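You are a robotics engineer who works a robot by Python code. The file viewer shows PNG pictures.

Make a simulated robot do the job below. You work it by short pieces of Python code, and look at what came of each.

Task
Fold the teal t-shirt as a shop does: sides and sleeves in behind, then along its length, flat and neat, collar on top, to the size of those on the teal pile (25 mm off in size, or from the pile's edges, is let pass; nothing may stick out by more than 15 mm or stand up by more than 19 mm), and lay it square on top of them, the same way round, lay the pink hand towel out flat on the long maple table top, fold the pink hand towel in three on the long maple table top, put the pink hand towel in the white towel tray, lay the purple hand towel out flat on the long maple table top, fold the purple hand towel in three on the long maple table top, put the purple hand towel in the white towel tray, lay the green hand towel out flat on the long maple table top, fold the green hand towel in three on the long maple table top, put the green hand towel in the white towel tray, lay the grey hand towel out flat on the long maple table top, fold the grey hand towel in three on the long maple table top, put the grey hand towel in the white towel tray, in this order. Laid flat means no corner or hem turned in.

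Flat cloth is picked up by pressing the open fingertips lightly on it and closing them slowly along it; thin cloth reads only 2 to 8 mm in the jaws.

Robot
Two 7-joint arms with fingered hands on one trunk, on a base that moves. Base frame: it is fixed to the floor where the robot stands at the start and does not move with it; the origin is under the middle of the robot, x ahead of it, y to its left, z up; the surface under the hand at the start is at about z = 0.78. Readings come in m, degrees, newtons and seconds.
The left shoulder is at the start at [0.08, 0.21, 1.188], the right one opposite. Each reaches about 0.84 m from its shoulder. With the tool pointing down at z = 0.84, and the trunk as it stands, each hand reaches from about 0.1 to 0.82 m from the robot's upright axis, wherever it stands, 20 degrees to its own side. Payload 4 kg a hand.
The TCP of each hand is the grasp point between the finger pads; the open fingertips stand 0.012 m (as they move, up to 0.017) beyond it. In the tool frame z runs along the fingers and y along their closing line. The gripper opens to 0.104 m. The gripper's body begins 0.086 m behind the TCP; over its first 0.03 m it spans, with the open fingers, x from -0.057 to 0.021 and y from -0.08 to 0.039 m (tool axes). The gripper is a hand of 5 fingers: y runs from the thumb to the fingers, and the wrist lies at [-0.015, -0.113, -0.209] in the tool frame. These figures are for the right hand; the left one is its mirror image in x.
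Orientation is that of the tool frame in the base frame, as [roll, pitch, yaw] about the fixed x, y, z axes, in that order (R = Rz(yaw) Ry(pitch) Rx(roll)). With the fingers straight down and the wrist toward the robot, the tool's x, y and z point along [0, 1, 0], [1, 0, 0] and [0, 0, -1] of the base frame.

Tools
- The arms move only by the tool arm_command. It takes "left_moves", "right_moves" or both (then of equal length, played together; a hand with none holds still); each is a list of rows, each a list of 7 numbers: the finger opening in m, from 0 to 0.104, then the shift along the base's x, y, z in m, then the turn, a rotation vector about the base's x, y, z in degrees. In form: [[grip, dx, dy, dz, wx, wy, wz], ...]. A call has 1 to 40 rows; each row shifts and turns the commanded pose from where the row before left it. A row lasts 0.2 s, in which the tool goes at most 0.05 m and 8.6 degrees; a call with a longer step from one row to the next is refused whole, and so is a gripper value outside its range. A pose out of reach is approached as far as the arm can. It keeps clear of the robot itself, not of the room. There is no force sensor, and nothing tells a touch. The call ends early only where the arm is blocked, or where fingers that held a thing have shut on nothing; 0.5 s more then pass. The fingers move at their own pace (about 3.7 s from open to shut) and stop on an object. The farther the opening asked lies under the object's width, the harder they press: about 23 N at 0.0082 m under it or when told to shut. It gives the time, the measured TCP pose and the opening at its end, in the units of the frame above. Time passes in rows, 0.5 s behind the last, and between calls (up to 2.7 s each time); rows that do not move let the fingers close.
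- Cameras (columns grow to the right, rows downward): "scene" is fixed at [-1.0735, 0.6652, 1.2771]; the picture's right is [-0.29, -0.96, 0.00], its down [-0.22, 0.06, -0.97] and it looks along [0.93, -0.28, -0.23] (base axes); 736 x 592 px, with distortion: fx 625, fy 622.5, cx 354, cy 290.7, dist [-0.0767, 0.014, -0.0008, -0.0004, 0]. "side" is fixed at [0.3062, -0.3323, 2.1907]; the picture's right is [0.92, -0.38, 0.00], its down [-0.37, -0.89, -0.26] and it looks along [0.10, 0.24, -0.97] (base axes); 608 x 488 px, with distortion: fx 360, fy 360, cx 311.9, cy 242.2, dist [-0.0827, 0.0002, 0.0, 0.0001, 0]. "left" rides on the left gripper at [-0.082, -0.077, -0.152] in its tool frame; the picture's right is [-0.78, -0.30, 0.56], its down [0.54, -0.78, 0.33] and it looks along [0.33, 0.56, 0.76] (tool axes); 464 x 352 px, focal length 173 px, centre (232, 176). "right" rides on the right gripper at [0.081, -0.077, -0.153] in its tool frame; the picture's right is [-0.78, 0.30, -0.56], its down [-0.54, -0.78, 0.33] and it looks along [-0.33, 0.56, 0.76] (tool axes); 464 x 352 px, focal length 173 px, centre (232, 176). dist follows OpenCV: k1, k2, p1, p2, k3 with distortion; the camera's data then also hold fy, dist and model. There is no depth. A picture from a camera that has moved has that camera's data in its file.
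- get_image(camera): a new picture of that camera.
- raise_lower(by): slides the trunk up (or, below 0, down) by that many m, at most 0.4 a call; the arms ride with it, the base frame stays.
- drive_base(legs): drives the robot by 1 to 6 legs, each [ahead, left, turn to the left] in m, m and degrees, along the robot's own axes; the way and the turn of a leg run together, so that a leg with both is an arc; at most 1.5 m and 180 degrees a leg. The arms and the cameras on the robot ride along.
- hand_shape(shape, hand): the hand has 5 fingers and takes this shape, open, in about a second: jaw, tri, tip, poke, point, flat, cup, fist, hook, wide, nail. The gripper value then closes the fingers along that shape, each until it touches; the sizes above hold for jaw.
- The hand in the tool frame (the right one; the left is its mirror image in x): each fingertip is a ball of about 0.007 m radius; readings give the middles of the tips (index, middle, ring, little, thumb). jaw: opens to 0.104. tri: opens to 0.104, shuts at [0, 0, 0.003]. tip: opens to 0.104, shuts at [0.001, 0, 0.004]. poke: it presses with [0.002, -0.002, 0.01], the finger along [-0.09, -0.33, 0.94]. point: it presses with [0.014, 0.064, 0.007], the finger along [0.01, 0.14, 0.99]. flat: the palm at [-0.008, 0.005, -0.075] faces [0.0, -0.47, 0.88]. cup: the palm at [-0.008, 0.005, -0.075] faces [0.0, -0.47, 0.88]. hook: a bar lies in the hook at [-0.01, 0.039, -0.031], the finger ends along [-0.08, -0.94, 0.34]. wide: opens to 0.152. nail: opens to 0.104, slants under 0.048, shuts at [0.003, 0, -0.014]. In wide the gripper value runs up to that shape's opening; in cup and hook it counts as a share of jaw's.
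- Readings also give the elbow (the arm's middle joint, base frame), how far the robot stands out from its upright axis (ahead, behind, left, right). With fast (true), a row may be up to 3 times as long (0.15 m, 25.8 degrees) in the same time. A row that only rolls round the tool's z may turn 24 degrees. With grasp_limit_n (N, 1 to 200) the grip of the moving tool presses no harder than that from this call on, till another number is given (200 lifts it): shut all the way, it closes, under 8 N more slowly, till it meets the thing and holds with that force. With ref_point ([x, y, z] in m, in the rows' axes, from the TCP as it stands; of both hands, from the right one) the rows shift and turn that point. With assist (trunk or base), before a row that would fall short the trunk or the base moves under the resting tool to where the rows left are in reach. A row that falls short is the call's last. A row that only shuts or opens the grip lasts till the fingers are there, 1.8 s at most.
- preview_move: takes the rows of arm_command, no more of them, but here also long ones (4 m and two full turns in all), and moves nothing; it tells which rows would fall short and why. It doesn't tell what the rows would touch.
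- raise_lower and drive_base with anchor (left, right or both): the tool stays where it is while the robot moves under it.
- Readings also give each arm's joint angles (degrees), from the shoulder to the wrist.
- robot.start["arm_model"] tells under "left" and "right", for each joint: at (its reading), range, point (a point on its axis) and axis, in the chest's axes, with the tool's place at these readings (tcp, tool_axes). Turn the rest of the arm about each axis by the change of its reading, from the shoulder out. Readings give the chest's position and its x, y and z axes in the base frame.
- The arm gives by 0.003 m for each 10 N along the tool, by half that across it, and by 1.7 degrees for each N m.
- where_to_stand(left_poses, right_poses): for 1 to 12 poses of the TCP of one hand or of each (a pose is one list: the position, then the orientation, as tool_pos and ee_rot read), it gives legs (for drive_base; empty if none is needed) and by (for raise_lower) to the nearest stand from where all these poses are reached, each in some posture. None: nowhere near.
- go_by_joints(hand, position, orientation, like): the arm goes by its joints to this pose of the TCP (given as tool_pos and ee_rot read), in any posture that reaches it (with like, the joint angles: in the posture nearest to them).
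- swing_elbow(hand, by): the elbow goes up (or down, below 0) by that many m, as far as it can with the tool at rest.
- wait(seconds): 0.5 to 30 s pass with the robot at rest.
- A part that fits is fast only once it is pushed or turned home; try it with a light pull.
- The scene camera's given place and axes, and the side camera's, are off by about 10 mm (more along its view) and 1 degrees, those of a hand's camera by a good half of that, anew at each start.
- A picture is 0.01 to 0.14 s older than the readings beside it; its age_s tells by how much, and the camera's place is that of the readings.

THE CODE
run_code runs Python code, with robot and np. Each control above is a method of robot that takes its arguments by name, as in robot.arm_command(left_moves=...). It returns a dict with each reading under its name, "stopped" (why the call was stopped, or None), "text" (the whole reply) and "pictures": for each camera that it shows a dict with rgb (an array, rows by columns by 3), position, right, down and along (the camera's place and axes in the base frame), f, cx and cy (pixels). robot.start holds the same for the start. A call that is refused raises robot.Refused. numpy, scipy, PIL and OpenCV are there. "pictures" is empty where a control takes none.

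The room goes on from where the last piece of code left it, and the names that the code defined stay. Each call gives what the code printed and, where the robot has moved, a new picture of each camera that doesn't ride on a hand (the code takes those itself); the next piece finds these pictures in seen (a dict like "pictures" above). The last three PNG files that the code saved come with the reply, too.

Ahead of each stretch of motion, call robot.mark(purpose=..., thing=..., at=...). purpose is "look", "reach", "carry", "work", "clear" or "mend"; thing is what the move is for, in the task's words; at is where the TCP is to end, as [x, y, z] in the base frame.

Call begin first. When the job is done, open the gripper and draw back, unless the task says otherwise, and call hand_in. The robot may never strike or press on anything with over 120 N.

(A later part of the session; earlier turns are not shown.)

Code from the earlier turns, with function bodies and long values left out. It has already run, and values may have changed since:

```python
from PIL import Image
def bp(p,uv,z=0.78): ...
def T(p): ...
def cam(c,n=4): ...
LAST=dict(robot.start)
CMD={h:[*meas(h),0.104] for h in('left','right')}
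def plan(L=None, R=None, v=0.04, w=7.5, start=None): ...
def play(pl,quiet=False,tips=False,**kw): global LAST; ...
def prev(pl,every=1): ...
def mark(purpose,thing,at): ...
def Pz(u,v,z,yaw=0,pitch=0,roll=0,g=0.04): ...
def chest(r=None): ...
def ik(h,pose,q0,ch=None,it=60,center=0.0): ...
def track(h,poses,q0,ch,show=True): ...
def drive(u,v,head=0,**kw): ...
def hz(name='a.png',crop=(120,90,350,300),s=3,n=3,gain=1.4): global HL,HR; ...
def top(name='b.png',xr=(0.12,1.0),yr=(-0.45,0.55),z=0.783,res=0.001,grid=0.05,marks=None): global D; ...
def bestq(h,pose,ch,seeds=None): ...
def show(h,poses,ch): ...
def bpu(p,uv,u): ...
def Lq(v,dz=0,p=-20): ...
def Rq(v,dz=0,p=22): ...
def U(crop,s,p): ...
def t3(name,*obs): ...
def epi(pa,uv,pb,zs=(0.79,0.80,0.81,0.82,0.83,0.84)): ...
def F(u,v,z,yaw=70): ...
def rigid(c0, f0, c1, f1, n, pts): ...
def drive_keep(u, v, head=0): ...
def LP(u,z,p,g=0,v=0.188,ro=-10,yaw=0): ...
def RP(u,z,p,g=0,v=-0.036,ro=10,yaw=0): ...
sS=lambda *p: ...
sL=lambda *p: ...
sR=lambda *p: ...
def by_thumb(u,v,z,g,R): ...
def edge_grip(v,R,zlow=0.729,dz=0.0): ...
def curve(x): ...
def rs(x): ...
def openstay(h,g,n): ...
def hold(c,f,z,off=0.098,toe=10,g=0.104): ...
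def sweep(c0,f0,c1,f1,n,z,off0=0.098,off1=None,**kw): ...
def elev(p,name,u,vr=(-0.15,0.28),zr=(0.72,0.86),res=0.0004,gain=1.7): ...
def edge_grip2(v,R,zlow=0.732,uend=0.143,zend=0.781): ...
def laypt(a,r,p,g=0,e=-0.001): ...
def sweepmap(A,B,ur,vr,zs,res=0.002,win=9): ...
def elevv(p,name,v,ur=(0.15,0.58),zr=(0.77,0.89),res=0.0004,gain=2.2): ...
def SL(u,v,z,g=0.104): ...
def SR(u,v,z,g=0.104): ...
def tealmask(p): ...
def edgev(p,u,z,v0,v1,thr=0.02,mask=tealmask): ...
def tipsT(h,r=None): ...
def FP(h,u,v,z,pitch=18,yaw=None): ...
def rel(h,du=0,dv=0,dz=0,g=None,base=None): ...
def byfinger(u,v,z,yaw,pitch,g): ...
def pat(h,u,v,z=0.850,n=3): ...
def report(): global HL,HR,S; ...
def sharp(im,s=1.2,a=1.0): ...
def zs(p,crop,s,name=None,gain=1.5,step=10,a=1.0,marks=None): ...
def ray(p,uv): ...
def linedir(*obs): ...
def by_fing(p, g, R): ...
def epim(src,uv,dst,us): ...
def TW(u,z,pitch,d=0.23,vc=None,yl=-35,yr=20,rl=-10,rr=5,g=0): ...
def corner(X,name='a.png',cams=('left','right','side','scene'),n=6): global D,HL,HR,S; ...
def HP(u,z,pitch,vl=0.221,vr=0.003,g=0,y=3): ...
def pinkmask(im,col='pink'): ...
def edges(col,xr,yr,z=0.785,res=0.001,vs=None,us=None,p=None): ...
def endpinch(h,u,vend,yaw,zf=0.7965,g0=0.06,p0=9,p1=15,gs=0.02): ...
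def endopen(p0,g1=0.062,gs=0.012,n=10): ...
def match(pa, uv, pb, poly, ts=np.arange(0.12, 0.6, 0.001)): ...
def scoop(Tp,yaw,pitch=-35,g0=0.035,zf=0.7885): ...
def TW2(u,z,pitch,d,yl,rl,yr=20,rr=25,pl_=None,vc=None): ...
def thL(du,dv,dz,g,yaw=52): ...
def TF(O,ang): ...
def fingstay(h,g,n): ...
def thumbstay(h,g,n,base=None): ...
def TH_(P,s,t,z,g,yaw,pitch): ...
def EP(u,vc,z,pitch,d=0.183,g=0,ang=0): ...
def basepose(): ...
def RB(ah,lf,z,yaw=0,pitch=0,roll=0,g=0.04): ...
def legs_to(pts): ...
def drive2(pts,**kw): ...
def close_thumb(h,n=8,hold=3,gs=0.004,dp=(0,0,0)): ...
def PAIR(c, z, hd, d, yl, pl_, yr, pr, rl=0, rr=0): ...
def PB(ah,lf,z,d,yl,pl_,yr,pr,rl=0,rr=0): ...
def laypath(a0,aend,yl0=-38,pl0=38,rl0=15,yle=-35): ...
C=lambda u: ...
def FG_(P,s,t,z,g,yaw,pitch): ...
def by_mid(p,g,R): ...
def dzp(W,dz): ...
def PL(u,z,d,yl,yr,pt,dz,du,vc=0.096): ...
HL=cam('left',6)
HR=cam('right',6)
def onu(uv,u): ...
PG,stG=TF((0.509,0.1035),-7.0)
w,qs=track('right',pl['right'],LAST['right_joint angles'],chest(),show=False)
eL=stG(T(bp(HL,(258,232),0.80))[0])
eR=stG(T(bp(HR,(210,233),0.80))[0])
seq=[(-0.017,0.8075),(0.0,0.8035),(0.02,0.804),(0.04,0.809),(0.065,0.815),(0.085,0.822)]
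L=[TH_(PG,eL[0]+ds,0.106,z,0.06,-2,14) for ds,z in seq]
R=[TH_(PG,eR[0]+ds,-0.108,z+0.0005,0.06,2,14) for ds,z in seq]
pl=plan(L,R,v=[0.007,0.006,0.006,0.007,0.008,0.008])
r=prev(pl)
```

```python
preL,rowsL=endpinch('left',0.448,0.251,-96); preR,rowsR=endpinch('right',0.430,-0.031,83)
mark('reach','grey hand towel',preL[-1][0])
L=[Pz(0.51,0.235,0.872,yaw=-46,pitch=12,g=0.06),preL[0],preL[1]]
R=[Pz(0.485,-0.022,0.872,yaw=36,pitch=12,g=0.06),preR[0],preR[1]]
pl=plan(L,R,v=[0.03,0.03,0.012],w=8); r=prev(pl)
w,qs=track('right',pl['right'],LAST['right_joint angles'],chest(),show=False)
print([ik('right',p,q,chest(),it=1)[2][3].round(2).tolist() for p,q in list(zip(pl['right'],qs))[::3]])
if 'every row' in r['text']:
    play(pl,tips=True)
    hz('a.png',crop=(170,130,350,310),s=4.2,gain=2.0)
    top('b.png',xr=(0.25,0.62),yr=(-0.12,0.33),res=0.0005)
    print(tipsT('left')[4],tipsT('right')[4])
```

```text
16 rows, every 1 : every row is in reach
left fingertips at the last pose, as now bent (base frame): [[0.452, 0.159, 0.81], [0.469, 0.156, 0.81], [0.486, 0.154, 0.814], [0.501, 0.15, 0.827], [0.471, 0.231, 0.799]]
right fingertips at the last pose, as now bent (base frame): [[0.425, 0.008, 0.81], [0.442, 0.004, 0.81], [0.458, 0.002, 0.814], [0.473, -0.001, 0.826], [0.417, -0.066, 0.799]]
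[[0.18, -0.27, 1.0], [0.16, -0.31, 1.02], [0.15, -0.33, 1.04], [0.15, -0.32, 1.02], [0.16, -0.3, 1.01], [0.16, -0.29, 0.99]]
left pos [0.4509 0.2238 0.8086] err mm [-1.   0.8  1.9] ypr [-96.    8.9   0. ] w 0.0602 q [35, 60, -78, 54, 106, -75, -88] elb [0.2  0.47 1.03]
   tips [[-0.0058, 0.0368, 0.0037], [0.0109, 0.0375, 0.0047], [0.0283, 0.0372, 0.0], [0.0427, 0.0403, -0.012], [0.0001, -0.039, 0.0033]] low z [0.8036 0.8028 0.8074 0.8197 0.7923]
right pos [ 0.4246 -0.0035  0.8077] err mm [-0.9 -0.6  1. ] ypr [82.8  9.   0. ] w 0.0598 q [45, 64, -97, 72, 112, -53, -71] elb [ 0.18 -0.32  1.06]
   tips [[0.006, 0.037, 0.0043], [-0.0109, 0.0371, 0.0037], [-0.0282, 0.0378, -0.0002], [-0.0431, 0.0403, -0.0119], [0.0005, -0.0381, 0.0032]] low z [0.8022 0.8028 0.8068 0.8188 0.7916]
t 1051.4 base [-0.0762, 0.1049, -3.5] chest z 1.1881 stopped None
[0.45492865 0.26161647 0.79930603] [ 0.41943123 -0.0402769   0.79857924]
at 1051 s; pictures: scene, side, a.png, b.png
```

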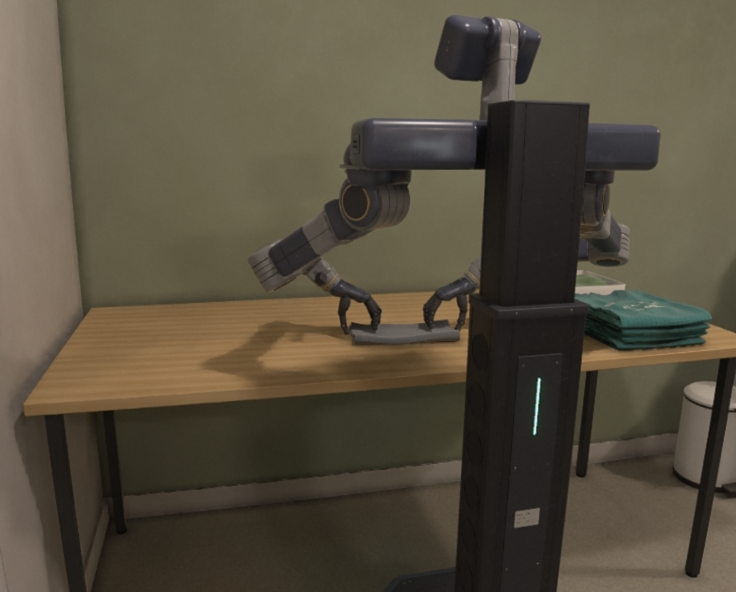

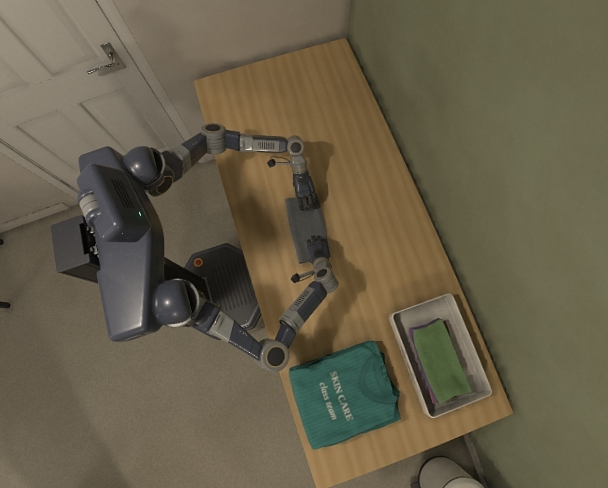

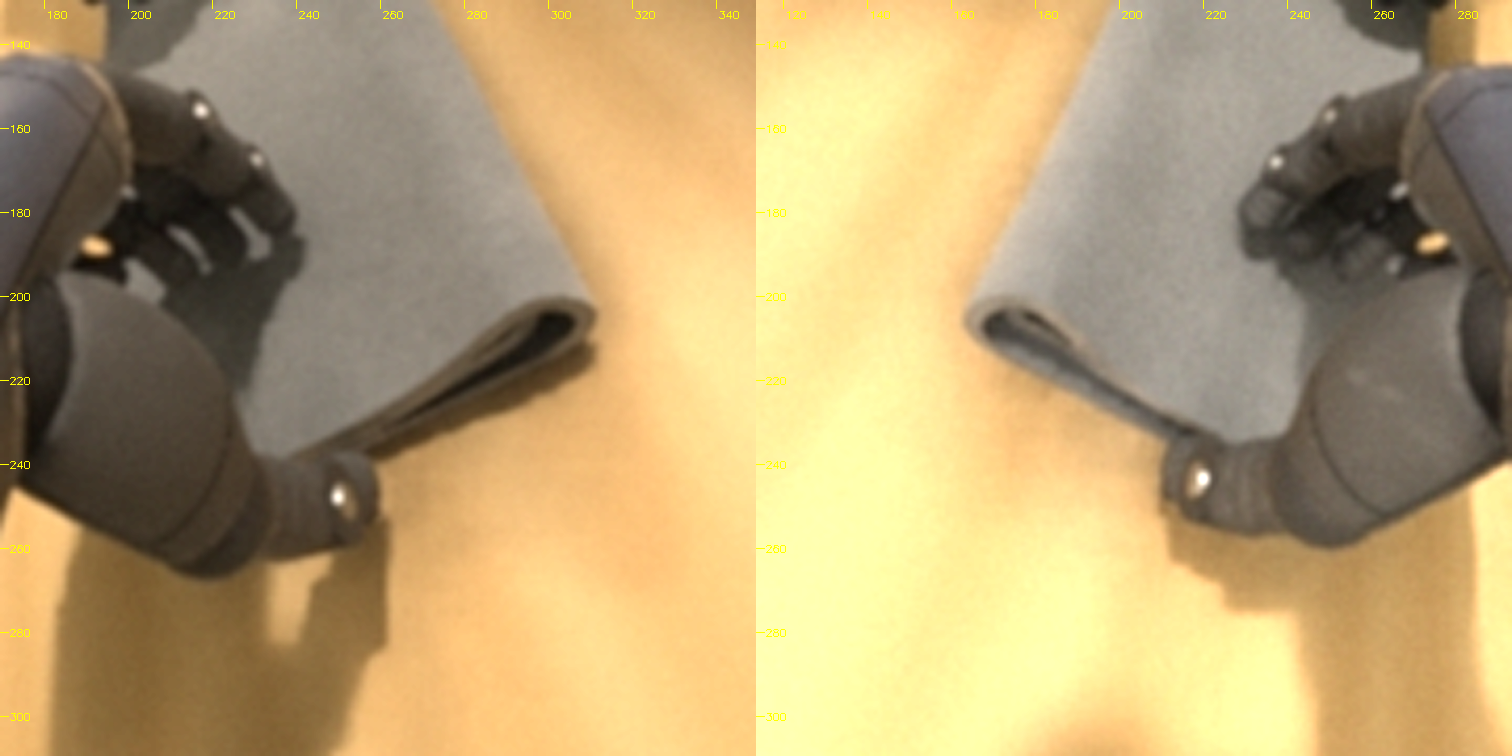

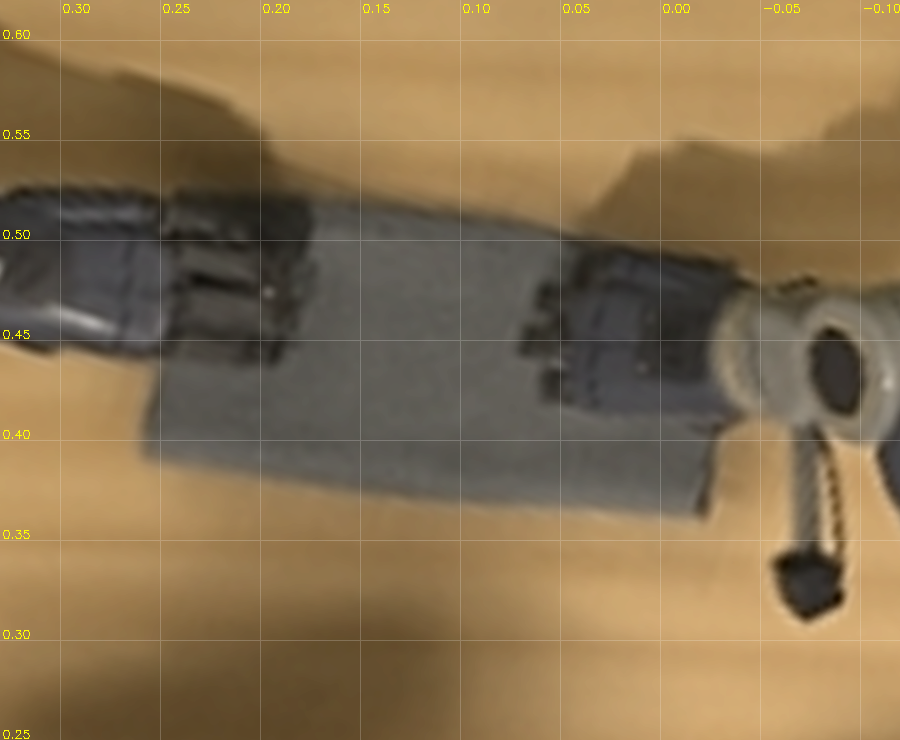

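```python
vL=T(bp(HL,(262,236.5),0.779))[0]; vR=T(bp(HR,(208,233.5),0.779))[0]; print(vL.round(4),vR.round(4))
yl=vL[1]-0.12*(0.455-vL[0]); yr=vR[1]-0.12*(0.42-vR[0]); print(yl,yr)
preL,rowsL=endpinch('left',0.448,yl+0.001,-96); preR,rowsR=endpinch('right',0.430,yr-0.002,83)
play(plan([preL[2]]+rowsL,[preR[2]]+rowsR,v=0.007),tips=True)
hz('a.png',crop=(170,130,350,310),s=4.2,gain=2.0)
S=cam('scene',6); Image.fromarray(zs(S,(335,295,485,380),8,gain=1.8)).save('c.png')
```

```text
[0.4493 0.2507 0.779 ] [ 0.4178 -0.0285  0.779 ]
0.24999611896303975 -0.028759182977615722
left pos [0.4493 0.2003 0.7997] err mm [-0.6 -0.1  3.7] ypr [-95.9  15.3   0. ] w 0.0091 q [33, 56, -75, 50, 109, -76, -93] elb [0.2  0.46 1.02]
   tips [[-0.0072, 0.0138, 0.0031], [0.0101, 0.0111, 0.0033], [0.0269, 0.0079, 0.0005], [0.0425, 0.0097, -0.0118], [-0.0017, -0.0081, 0.001]] low z [0.7934 0.7924 0.7943 0.8066 0.7896]
right pos [0.4278 0.019  0.7983] err mm [-0.1 -0.9  2.3] ypr [83.  14.9 -0.1] w 0.0143 q [44, 59, -94, 69, 115, -52, -78] elb [ 0.17 -0.31  1.04]
   tips [[0.0059, 0.0158, 0.0039], [-0.0117, 0.015, 0.0027], [-0.0262, 0.0117, 0.0007], [-0.0424, 0.0135, -0.0125], [0.0018, -0.0045, 0.0006]] low z [0.7916 0.7926 0.7937 0.8069 0.7896]
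t 1055.5 base [-0.0761, 0.1049, -3.5] chest z 1.1883 stopped None
at 1055 s; pictures: scene, side, a.png, c.png
```

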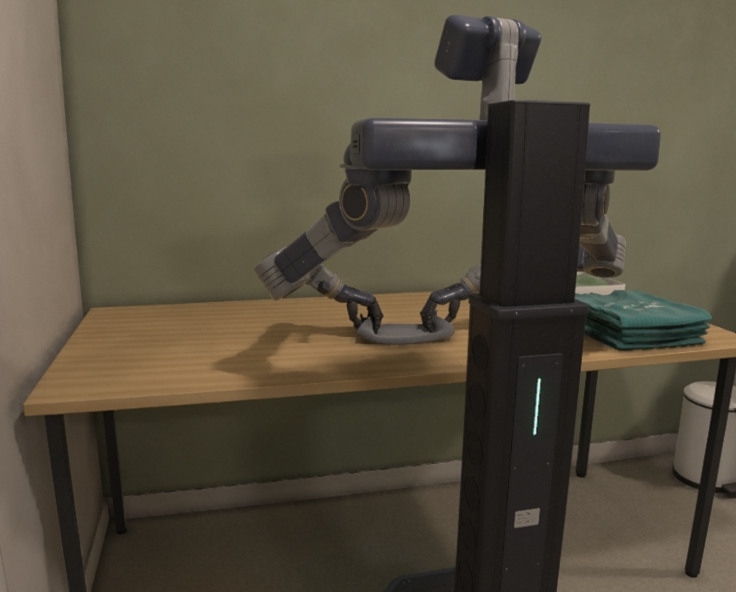

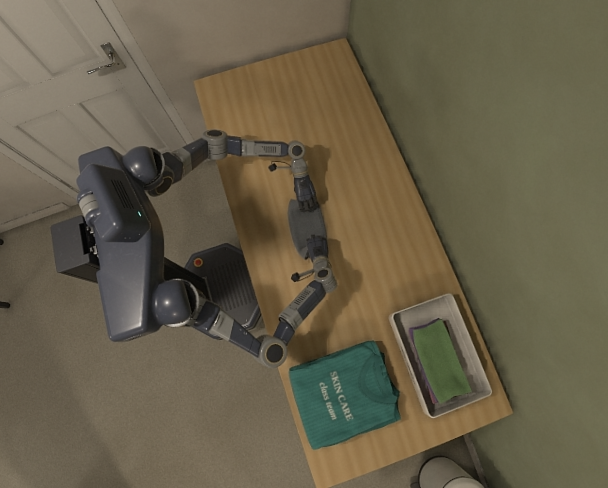

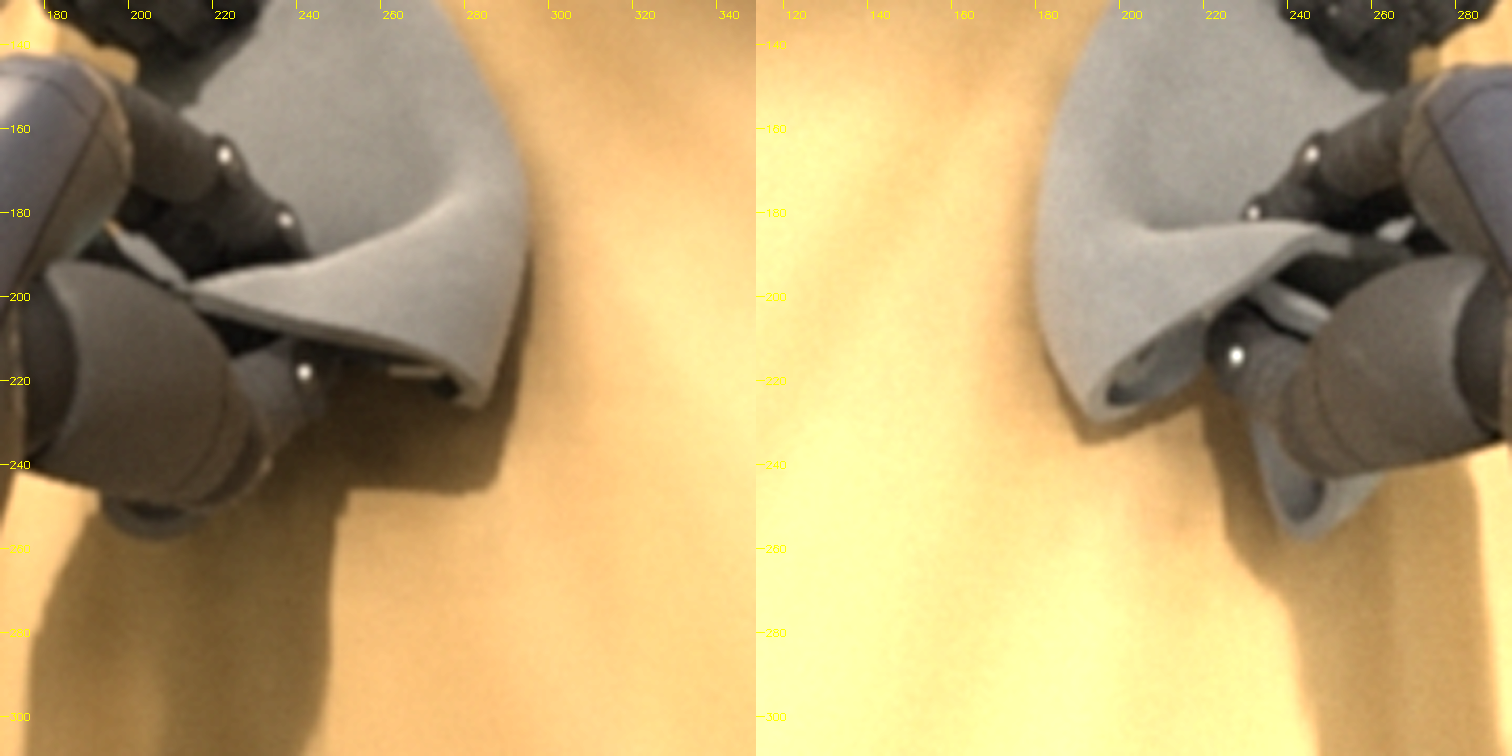

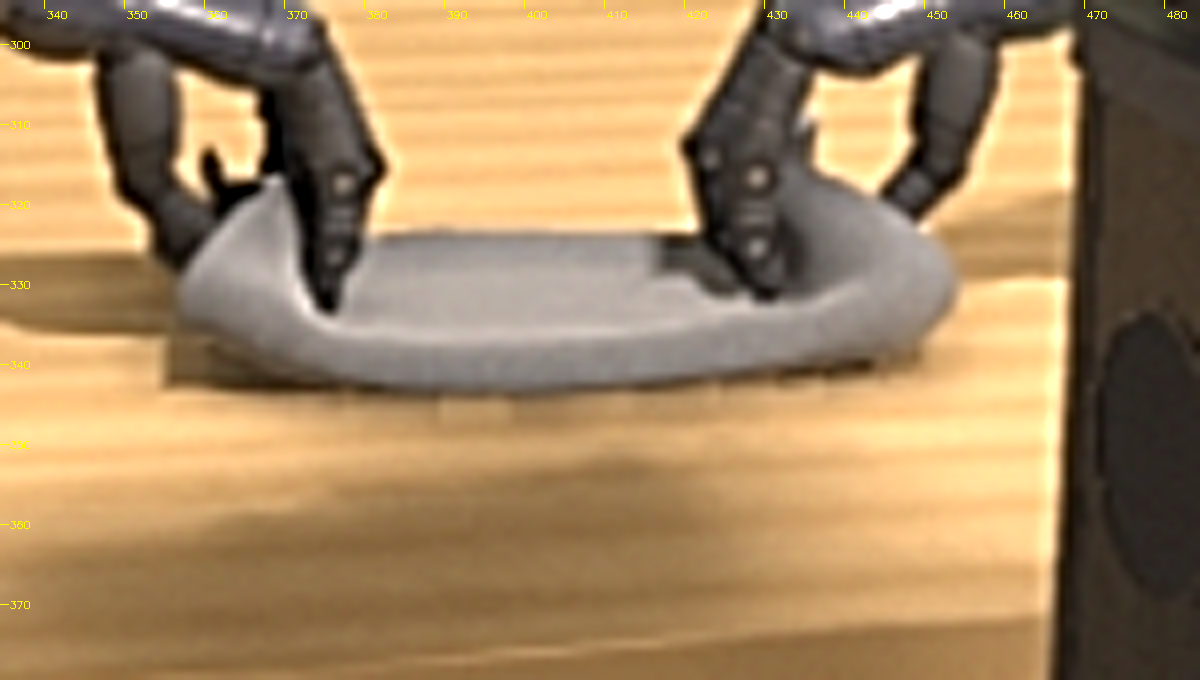

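```python
mark('carry','grey hand towel',(0.73,-0.447,0.855))
W=[EP(0.4388,0.110,0.82,14,0.184,ang=-6.5),EP(0.445,0.104,0.87,10,0.186,ang=-5),EP(0.47,0.075,0.935,7,0.188,ang=-2),EP(0.505,0.02,0.972,5,0.189)]
pl=plan([w[0] for w in W],[w[1] for w in W],v=[0.008,0.015,0.02,0.02]); r=prev(pl)
if 'every row' in r['text']:
    play(pl,tips=True)
    hz('a.png',crop=(170,110,370,310),s=3.8,gain=1.8)
    S=cam('scene',6); Image.fromarray(zs(S,(350,225,500,310),8,gain=1.8)).save('c.png')
    top('b.png',xr=(0.55,0.95),yr=(-0.8,-0.25),z=0.835,res=0.0006)
```

```text
16 rows, every 1 : every row is in reach
left fingertips at the last pose, as now bent (base frame): [[0.503, 0.069, 0.971], [0.52, 0.071, 0.97], [0.539, 0.074, 0.974], [0.554, 0.072, 0.986], [0.51, 0.091, 0.972]]
right fingertips at the last pose, as now bent (base frame): [[0.494, -0.09, 0.97], [0.511, -0.092, 0.971], [0.527, -0.096, 0.973], [0.543, -0.097, 0.986], [0.497, -0.11, 0.973]]
left pos [0.5054 0.1133 0.9743] err mm [ 0.4 -1.2  2.3] ypr [-90.    5.2  -0.1] w 0.0032 q [18, 80, -72, 52, 108, -75, -61] elb [0.27 0.42 1.13]
   tips [[-0.0039, 0.0125, 0.0053], [0.0108, 0.0102, 0.0041], [0.0282, 0.0036, 0.0016], [0.0432, 0.0051, -0.0121], [-0.0006, -0.0071, 0.0024]] low z [0.9632 0.9641 0.966  0.9797 0.9643]
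right pos [ 0.5051 -0.0746  0.9726] err mm [ 0.1 -0.1  0.6] ypr [89.9  5.3  0.3] w 0.0105 q [36, 85, -83, 51, 123, -82, -77] elb [ 0.23 -0.3   1.16]
   tips [[0.0057, 0.0151, 0.0039], [-0.0113, 0.0146, 0.0027], [-0.0278, 0.0115, 0.0009], [-0.0436, 0.01, -0.0123], [0.0026, -0.0056, 0.001]] low z [0.9631 0.9642 0.9656 0.9785 0.9641]
t 1059.2 base [-0.0762, 0.1049, -3.5] chest z 1.1881 stopped None
at 1059 s; pictures: scene, side, a.png, c.png, b.png
```

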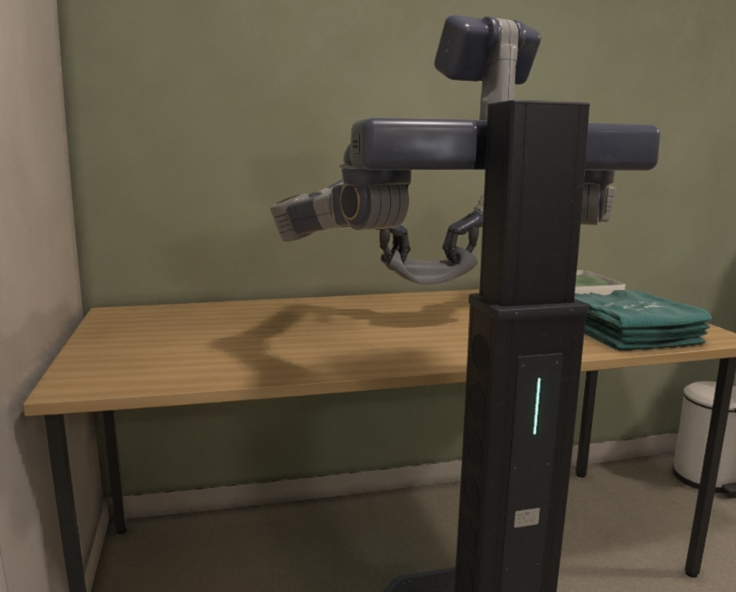

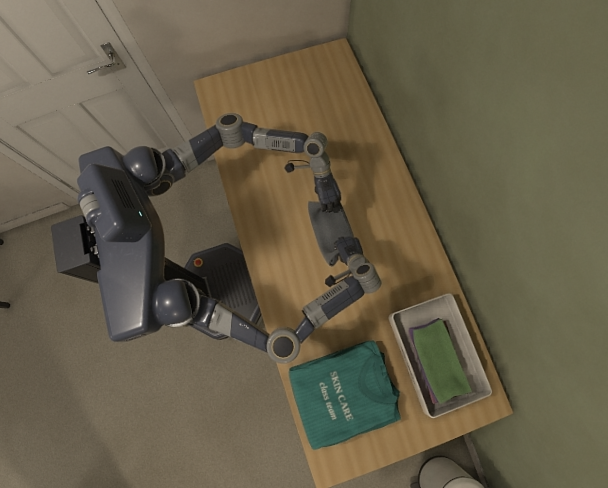

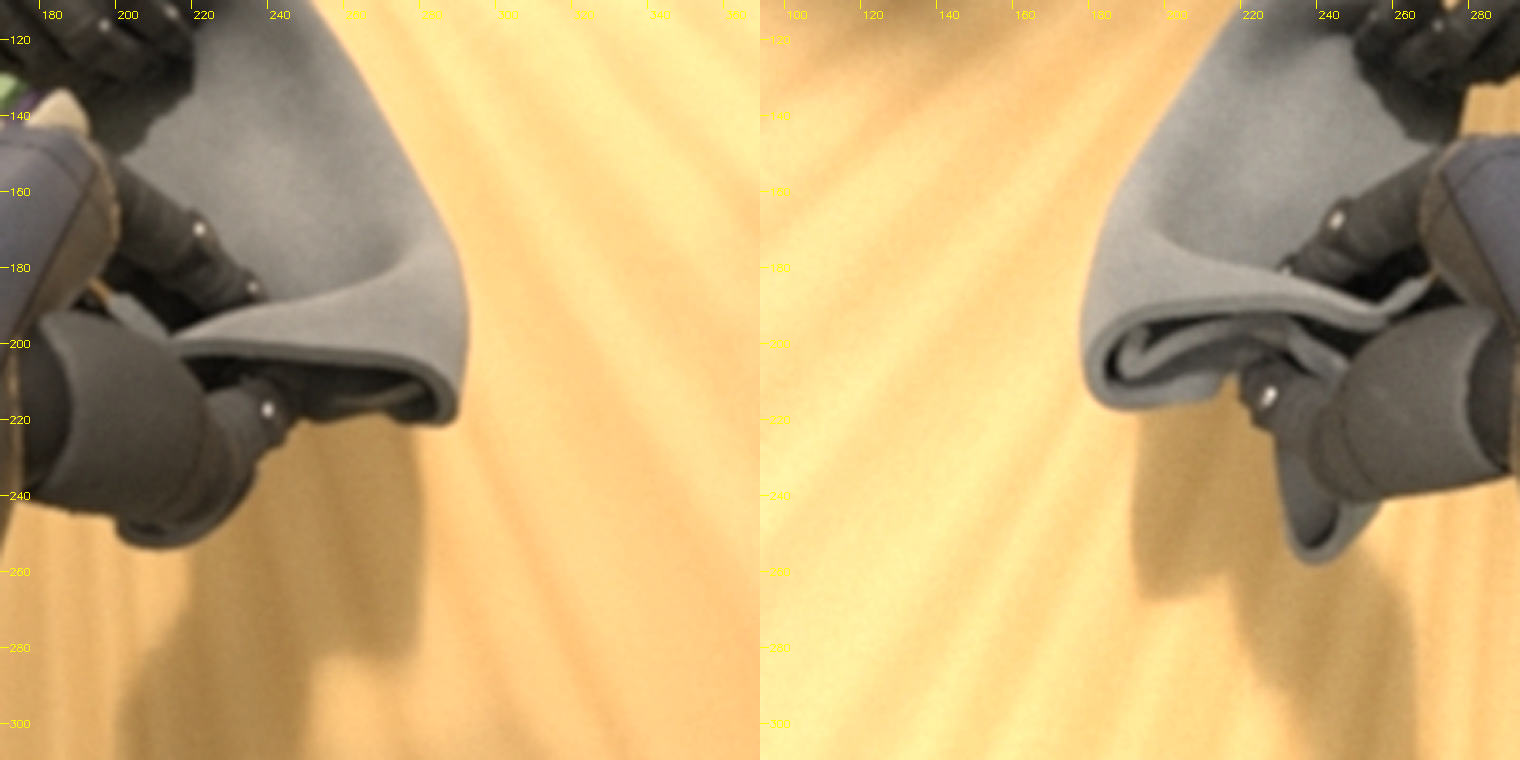

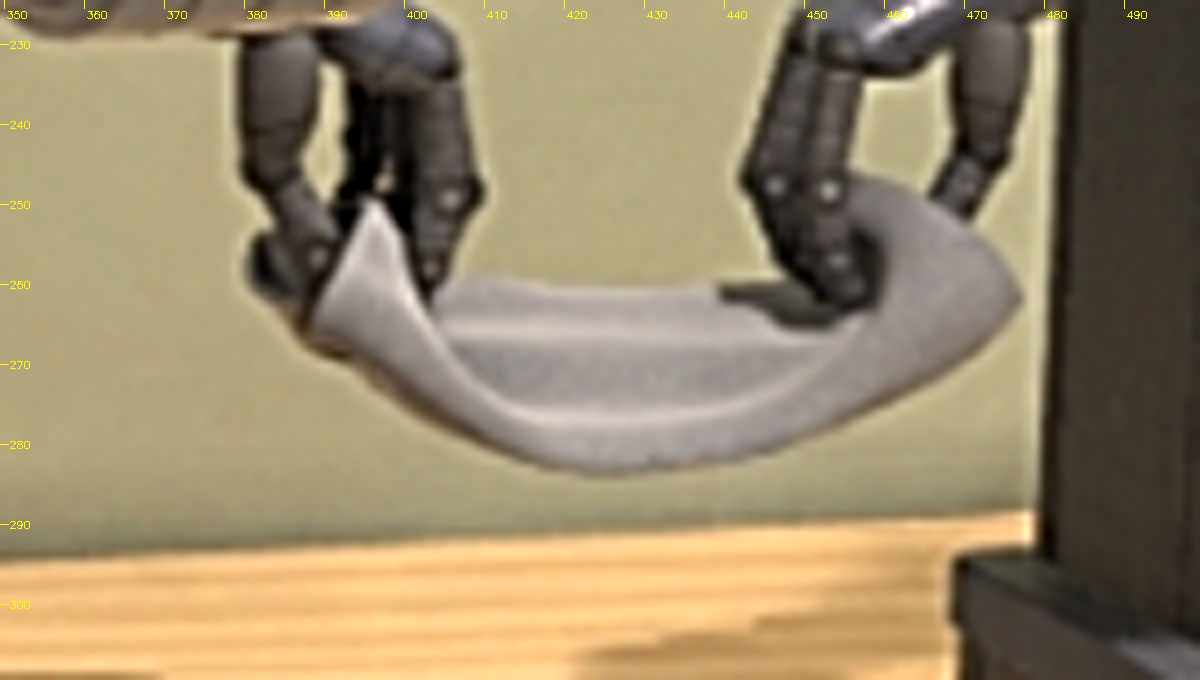

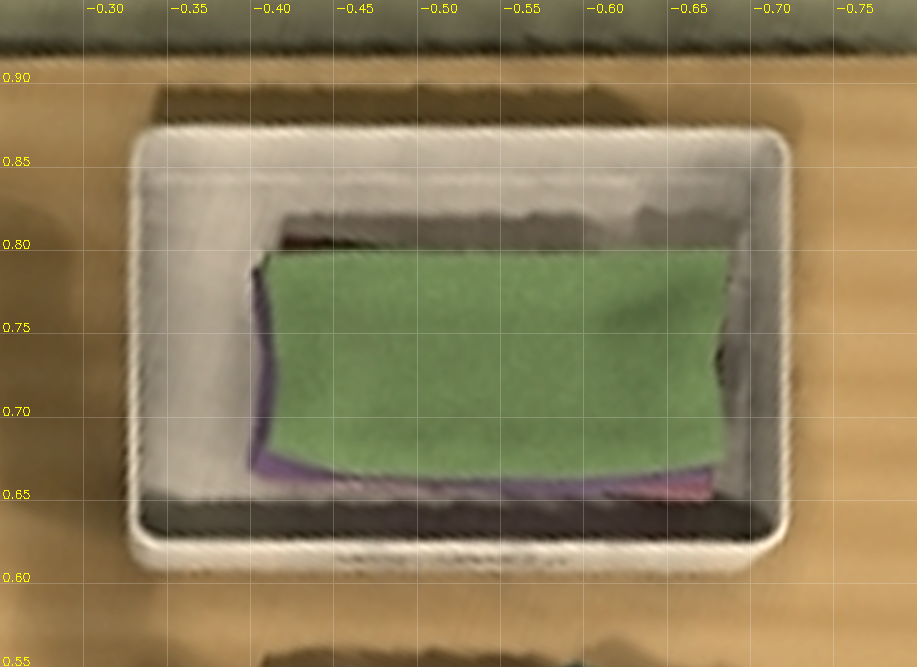

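```python
r=drive(0.117,-0.452)
for h in CMD: CMD[h][2]=0
W=[EP(0.718,-0.542,0.935,6,0.19),EP(0.730,-0.542,0.892,8,0.19)]
pl=plan([w[0] for w in W],[w[1] for w in W],v=[0.02,0.015])
r=prev(pl)
if 'every row' in r['text'] and min(LAST['left_gripper_width'],LAST['right_gripper_width'])>0.001:
    play(pl)
top('a.png',xr=(0.55,0.95),yr=(-0.8,-0.25),z=0.85,res=0.0006)
hz('c.png',crop=(100,60,400,340),s=3,gain=1.7)
S=cam('scene',6);Image.fromarray(zs(S,(495,245,625,315),10,gain=1.6)).save('b.png')
```

```text
left pos [ 0.7022 -0.4416  0.9733] err mm [0. 0. 0.] ypr [-90.4   5.3  -0.1] w 0.0032 q [18, 80, -72, 53, 107, -75, -61] elb [ 0.47 -0.14  1.13]
right pos [ 0.7011 -0.6304  0.9725] err mm [0. 0. 0.] ypr [89.5  5.3  0.3] w 0.0101 q [36, 85, -83, 51, 123, -82, -77] elb [ 0.43 -0.86  1.16]
t 1063.2 base [0.0865, -0.4601, -4.0] chest z 1.1881 stopped None
base T [ 0.115 -0.454  0.   ]
6 rows, every 1 : every row is in reach
left fingertips at the last pose, as now bent (base frame): [[0.695, -0.504, 0.889], [0.71, -0.503, 0.89], [0.728, -0.497, 0.892], [0.743, -0.497, 0.905], [0.7, -0.485, 0.889]]
right fingertips at the last pose, as now bent (base frame): [[0.682, -0.665, 0.891], [0.7, -0.667, 0.891], [0.716, -0.672, 0.893], [0.731, -0.675, 0.906], [0.684, -0.685, 0.891]]
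left pos [ 0.7298 -0.4474  0.8919] err mm [-0.2 -0.4 -0.1] ypr [-89.9   8.2  -0.2] w 0.0032 q [12, 72, -70, 37, 107, -72, -75] elb [ 0.47 -0.17  1.09]
right pos [ 0.7305 -0.6367  0.892 ] err mm [0.5 0.3 0. ] ypr [90.2  7.8  0.1] w 0.0101 q [27, 77, -83, 32, 123, -82, -92] elb [ 0.45 -0.82  1.12]
t 1064.9 base [0.0865, -0.4603, -4.0] chest z 1.1882 stopped None
at 1065 s; pictures: scene, side, a.png, c.png, b.png
```

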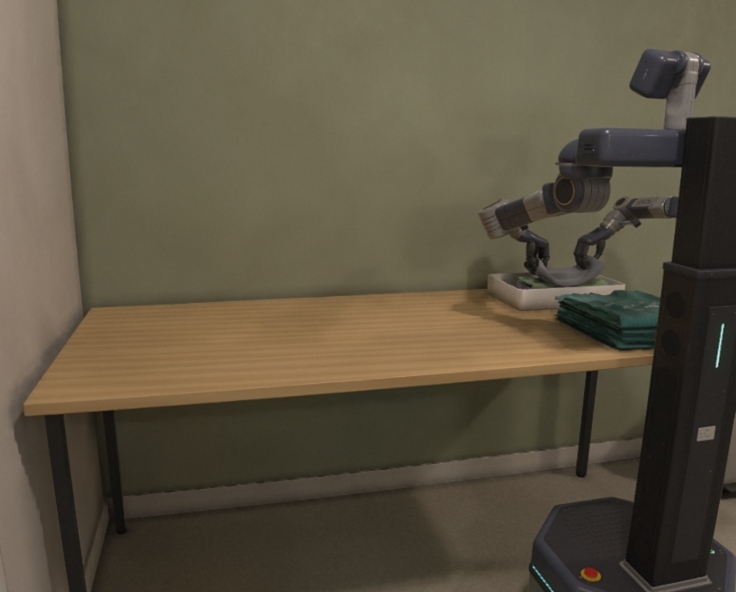

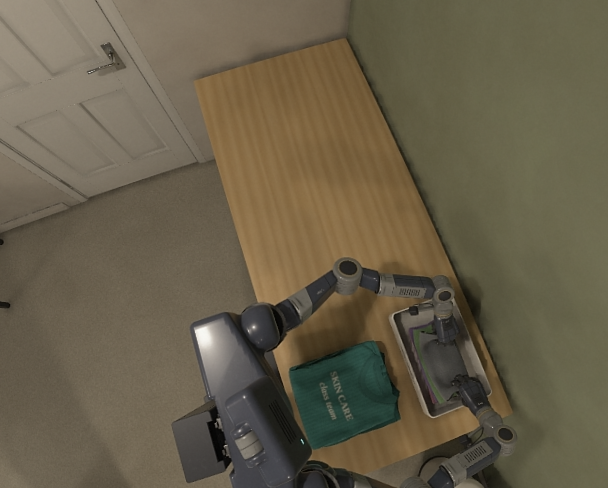

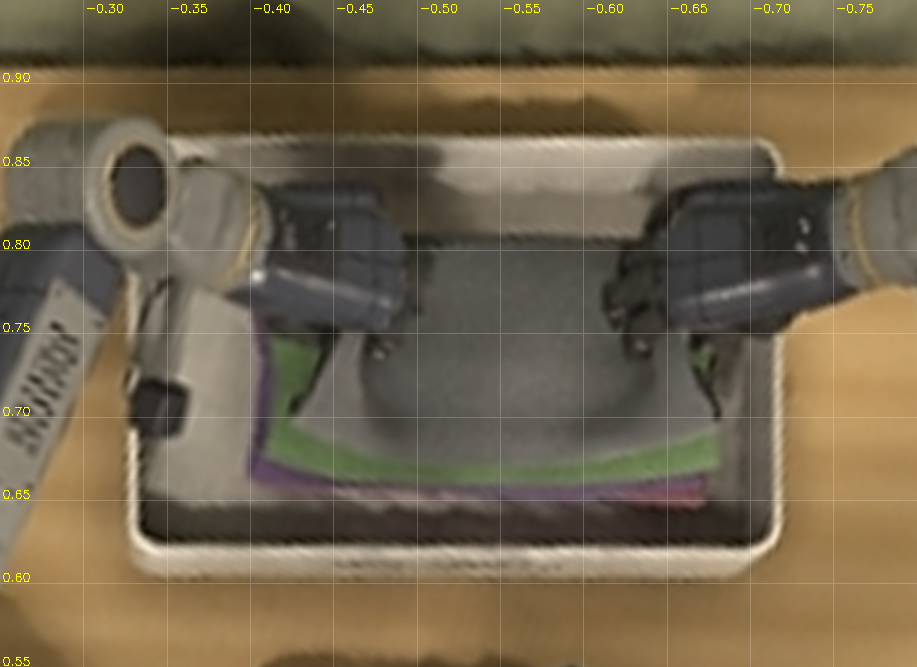

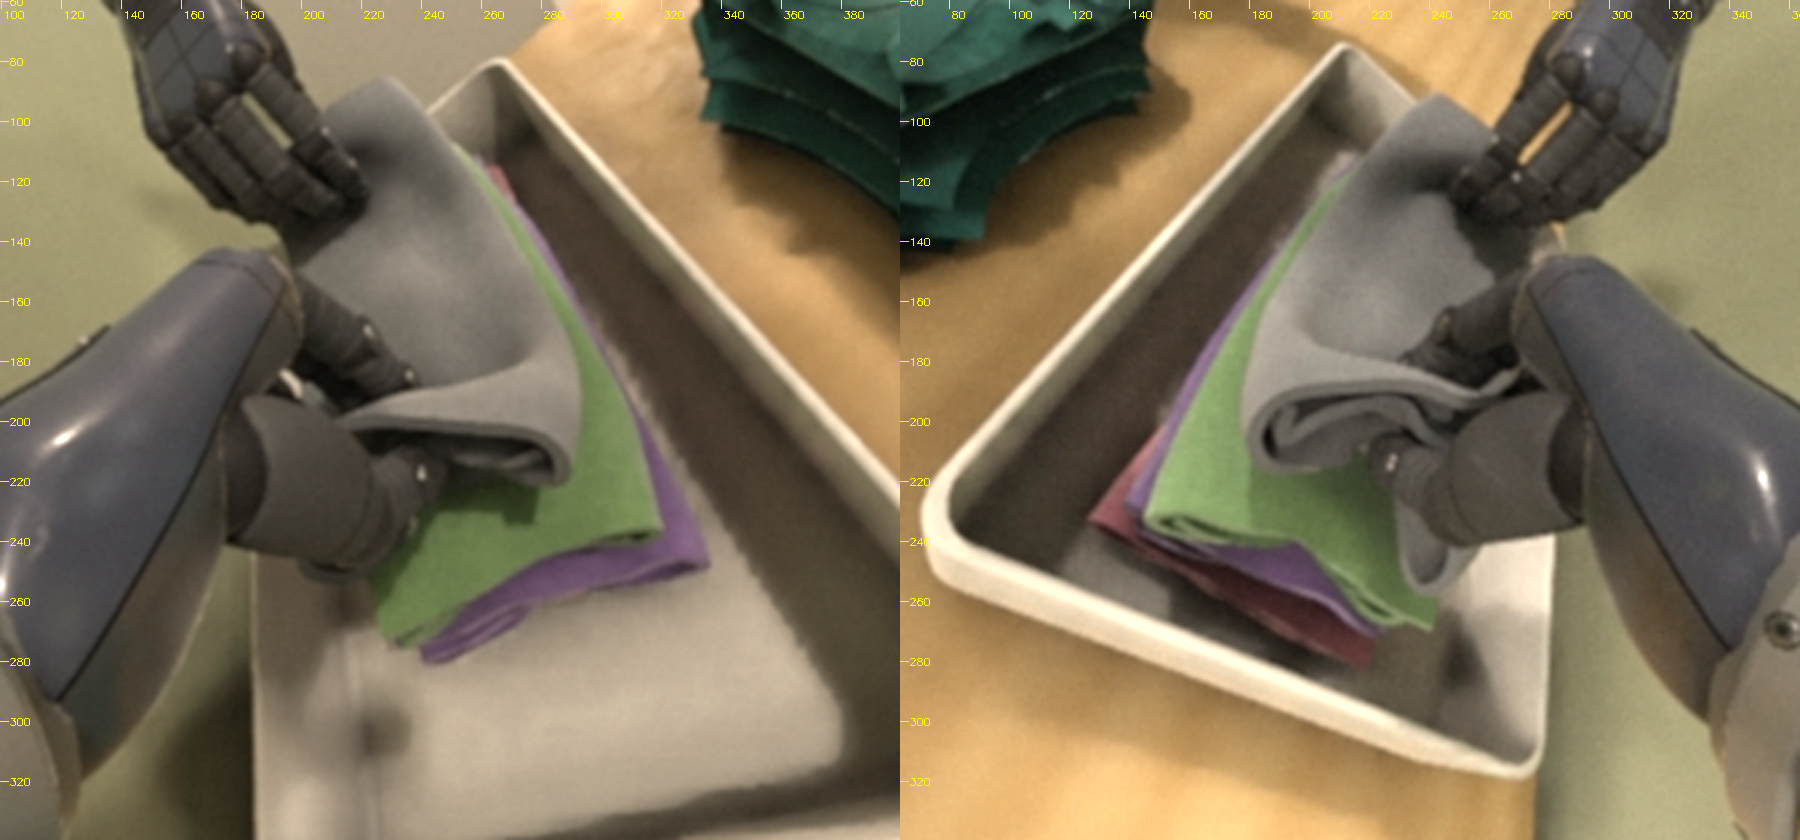

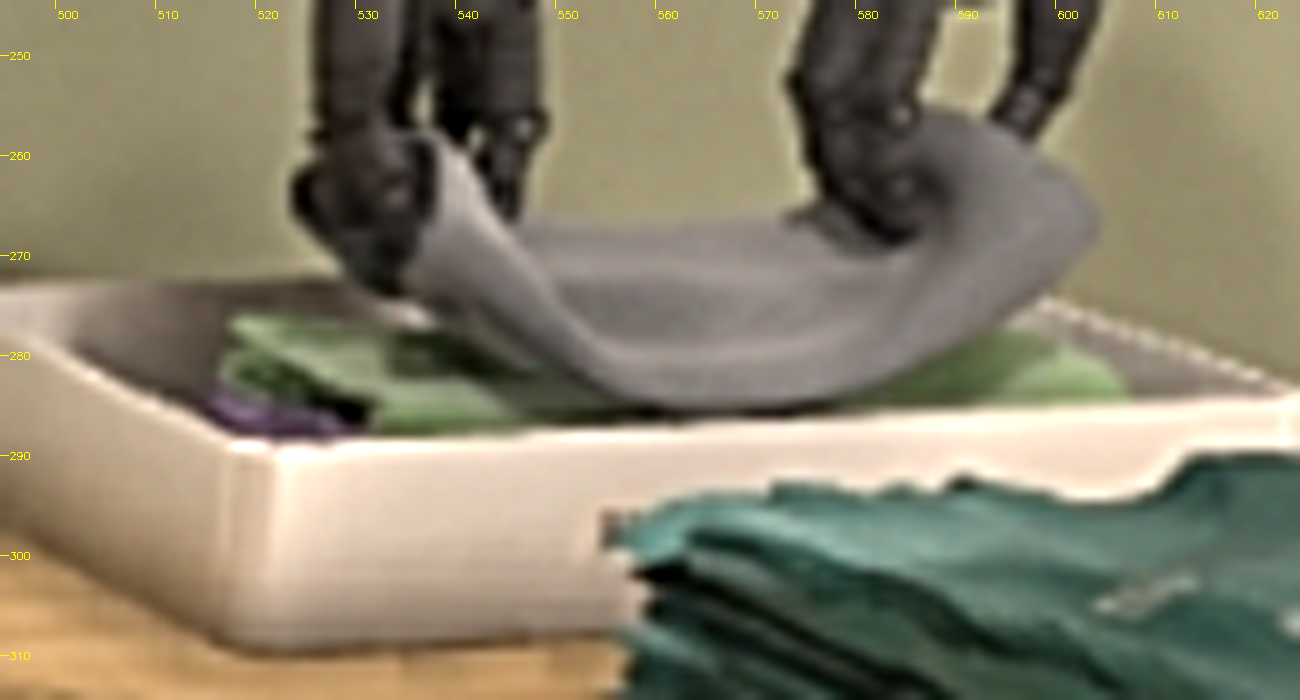

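```python
W=[EP(0.728,-0.541,0.872,8.5,0.188),EP(0.727,-0.540,0.855,9,0.185)]
Rw=[w[1] for w in W]; Rw[1]=(Rw[1][0]+[0,0,0.002],Rw[1][1],0)
pl=plan([w[0] for w in W],Rw,v=[0.01,0.008])
Lo=endopen(pl['left'][-1]); Ro=endopen(pl['right'][-1],g1=0.056)
r=prev({'left':pl['left']+Lo,'right':pl['right']+Ro})
if 'every row' in r['text']:
    play(pl)
    top('a.png',xr=(0.55,0.95),yr=(-0.8,-0.25),z=0.845,res=0.0006)
    hz('c.png',crop=(100,60,400,340),s=3,gain=1.7)
    S=cam('scene',6);Image.fromarray(zs(S,(495,245,625,315),10,gain=1.6)).save('b.png')
```

```text
16 rows, every 1 : every row is in reach
left fingertips at the last pose, as now bent (base frame): [[0.694, -0.479, 0.852], [0.709, -0.478, 0.853], [0.726, -0.473, 0.855], [0.741, -0.473, 0.868], [0.699, -0.461, 0.852]]
right fingertips at the last pose, as now bent (base frame): [[0.677, -0.682, 0.857], [0.695, -0.684, 0.857], [0.712, -0.689, 0.859], [0.727, -0.693, 0.872], [0.68, -0.703, 0.857]]
left pos [ 0.7265 -0.4466  0.8562] err mm [-0.5  0.9  1.2] ypr [-90.    9.1   0.1] w 0.0032 q [11, 69, -71, 35, 108, -69, -80] elb [ 0.47 -0.17  1.07]
right pos [ 0.7262 -0.6317  0.8579] err mm [-0.8  0.8  0.9] ypr [89.8  8.9  0. ] w 0.008 q [27, 73, -82, 30, 121, -80, -95] elb [ 0.44 -0.81  1.1 ]
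t 1067.7 base [0.0865, -0.4602, -4.0] chest z 1.1881 stopped None
at 1069 s; pictures: scene, side, a.png, c.png, b.png
```

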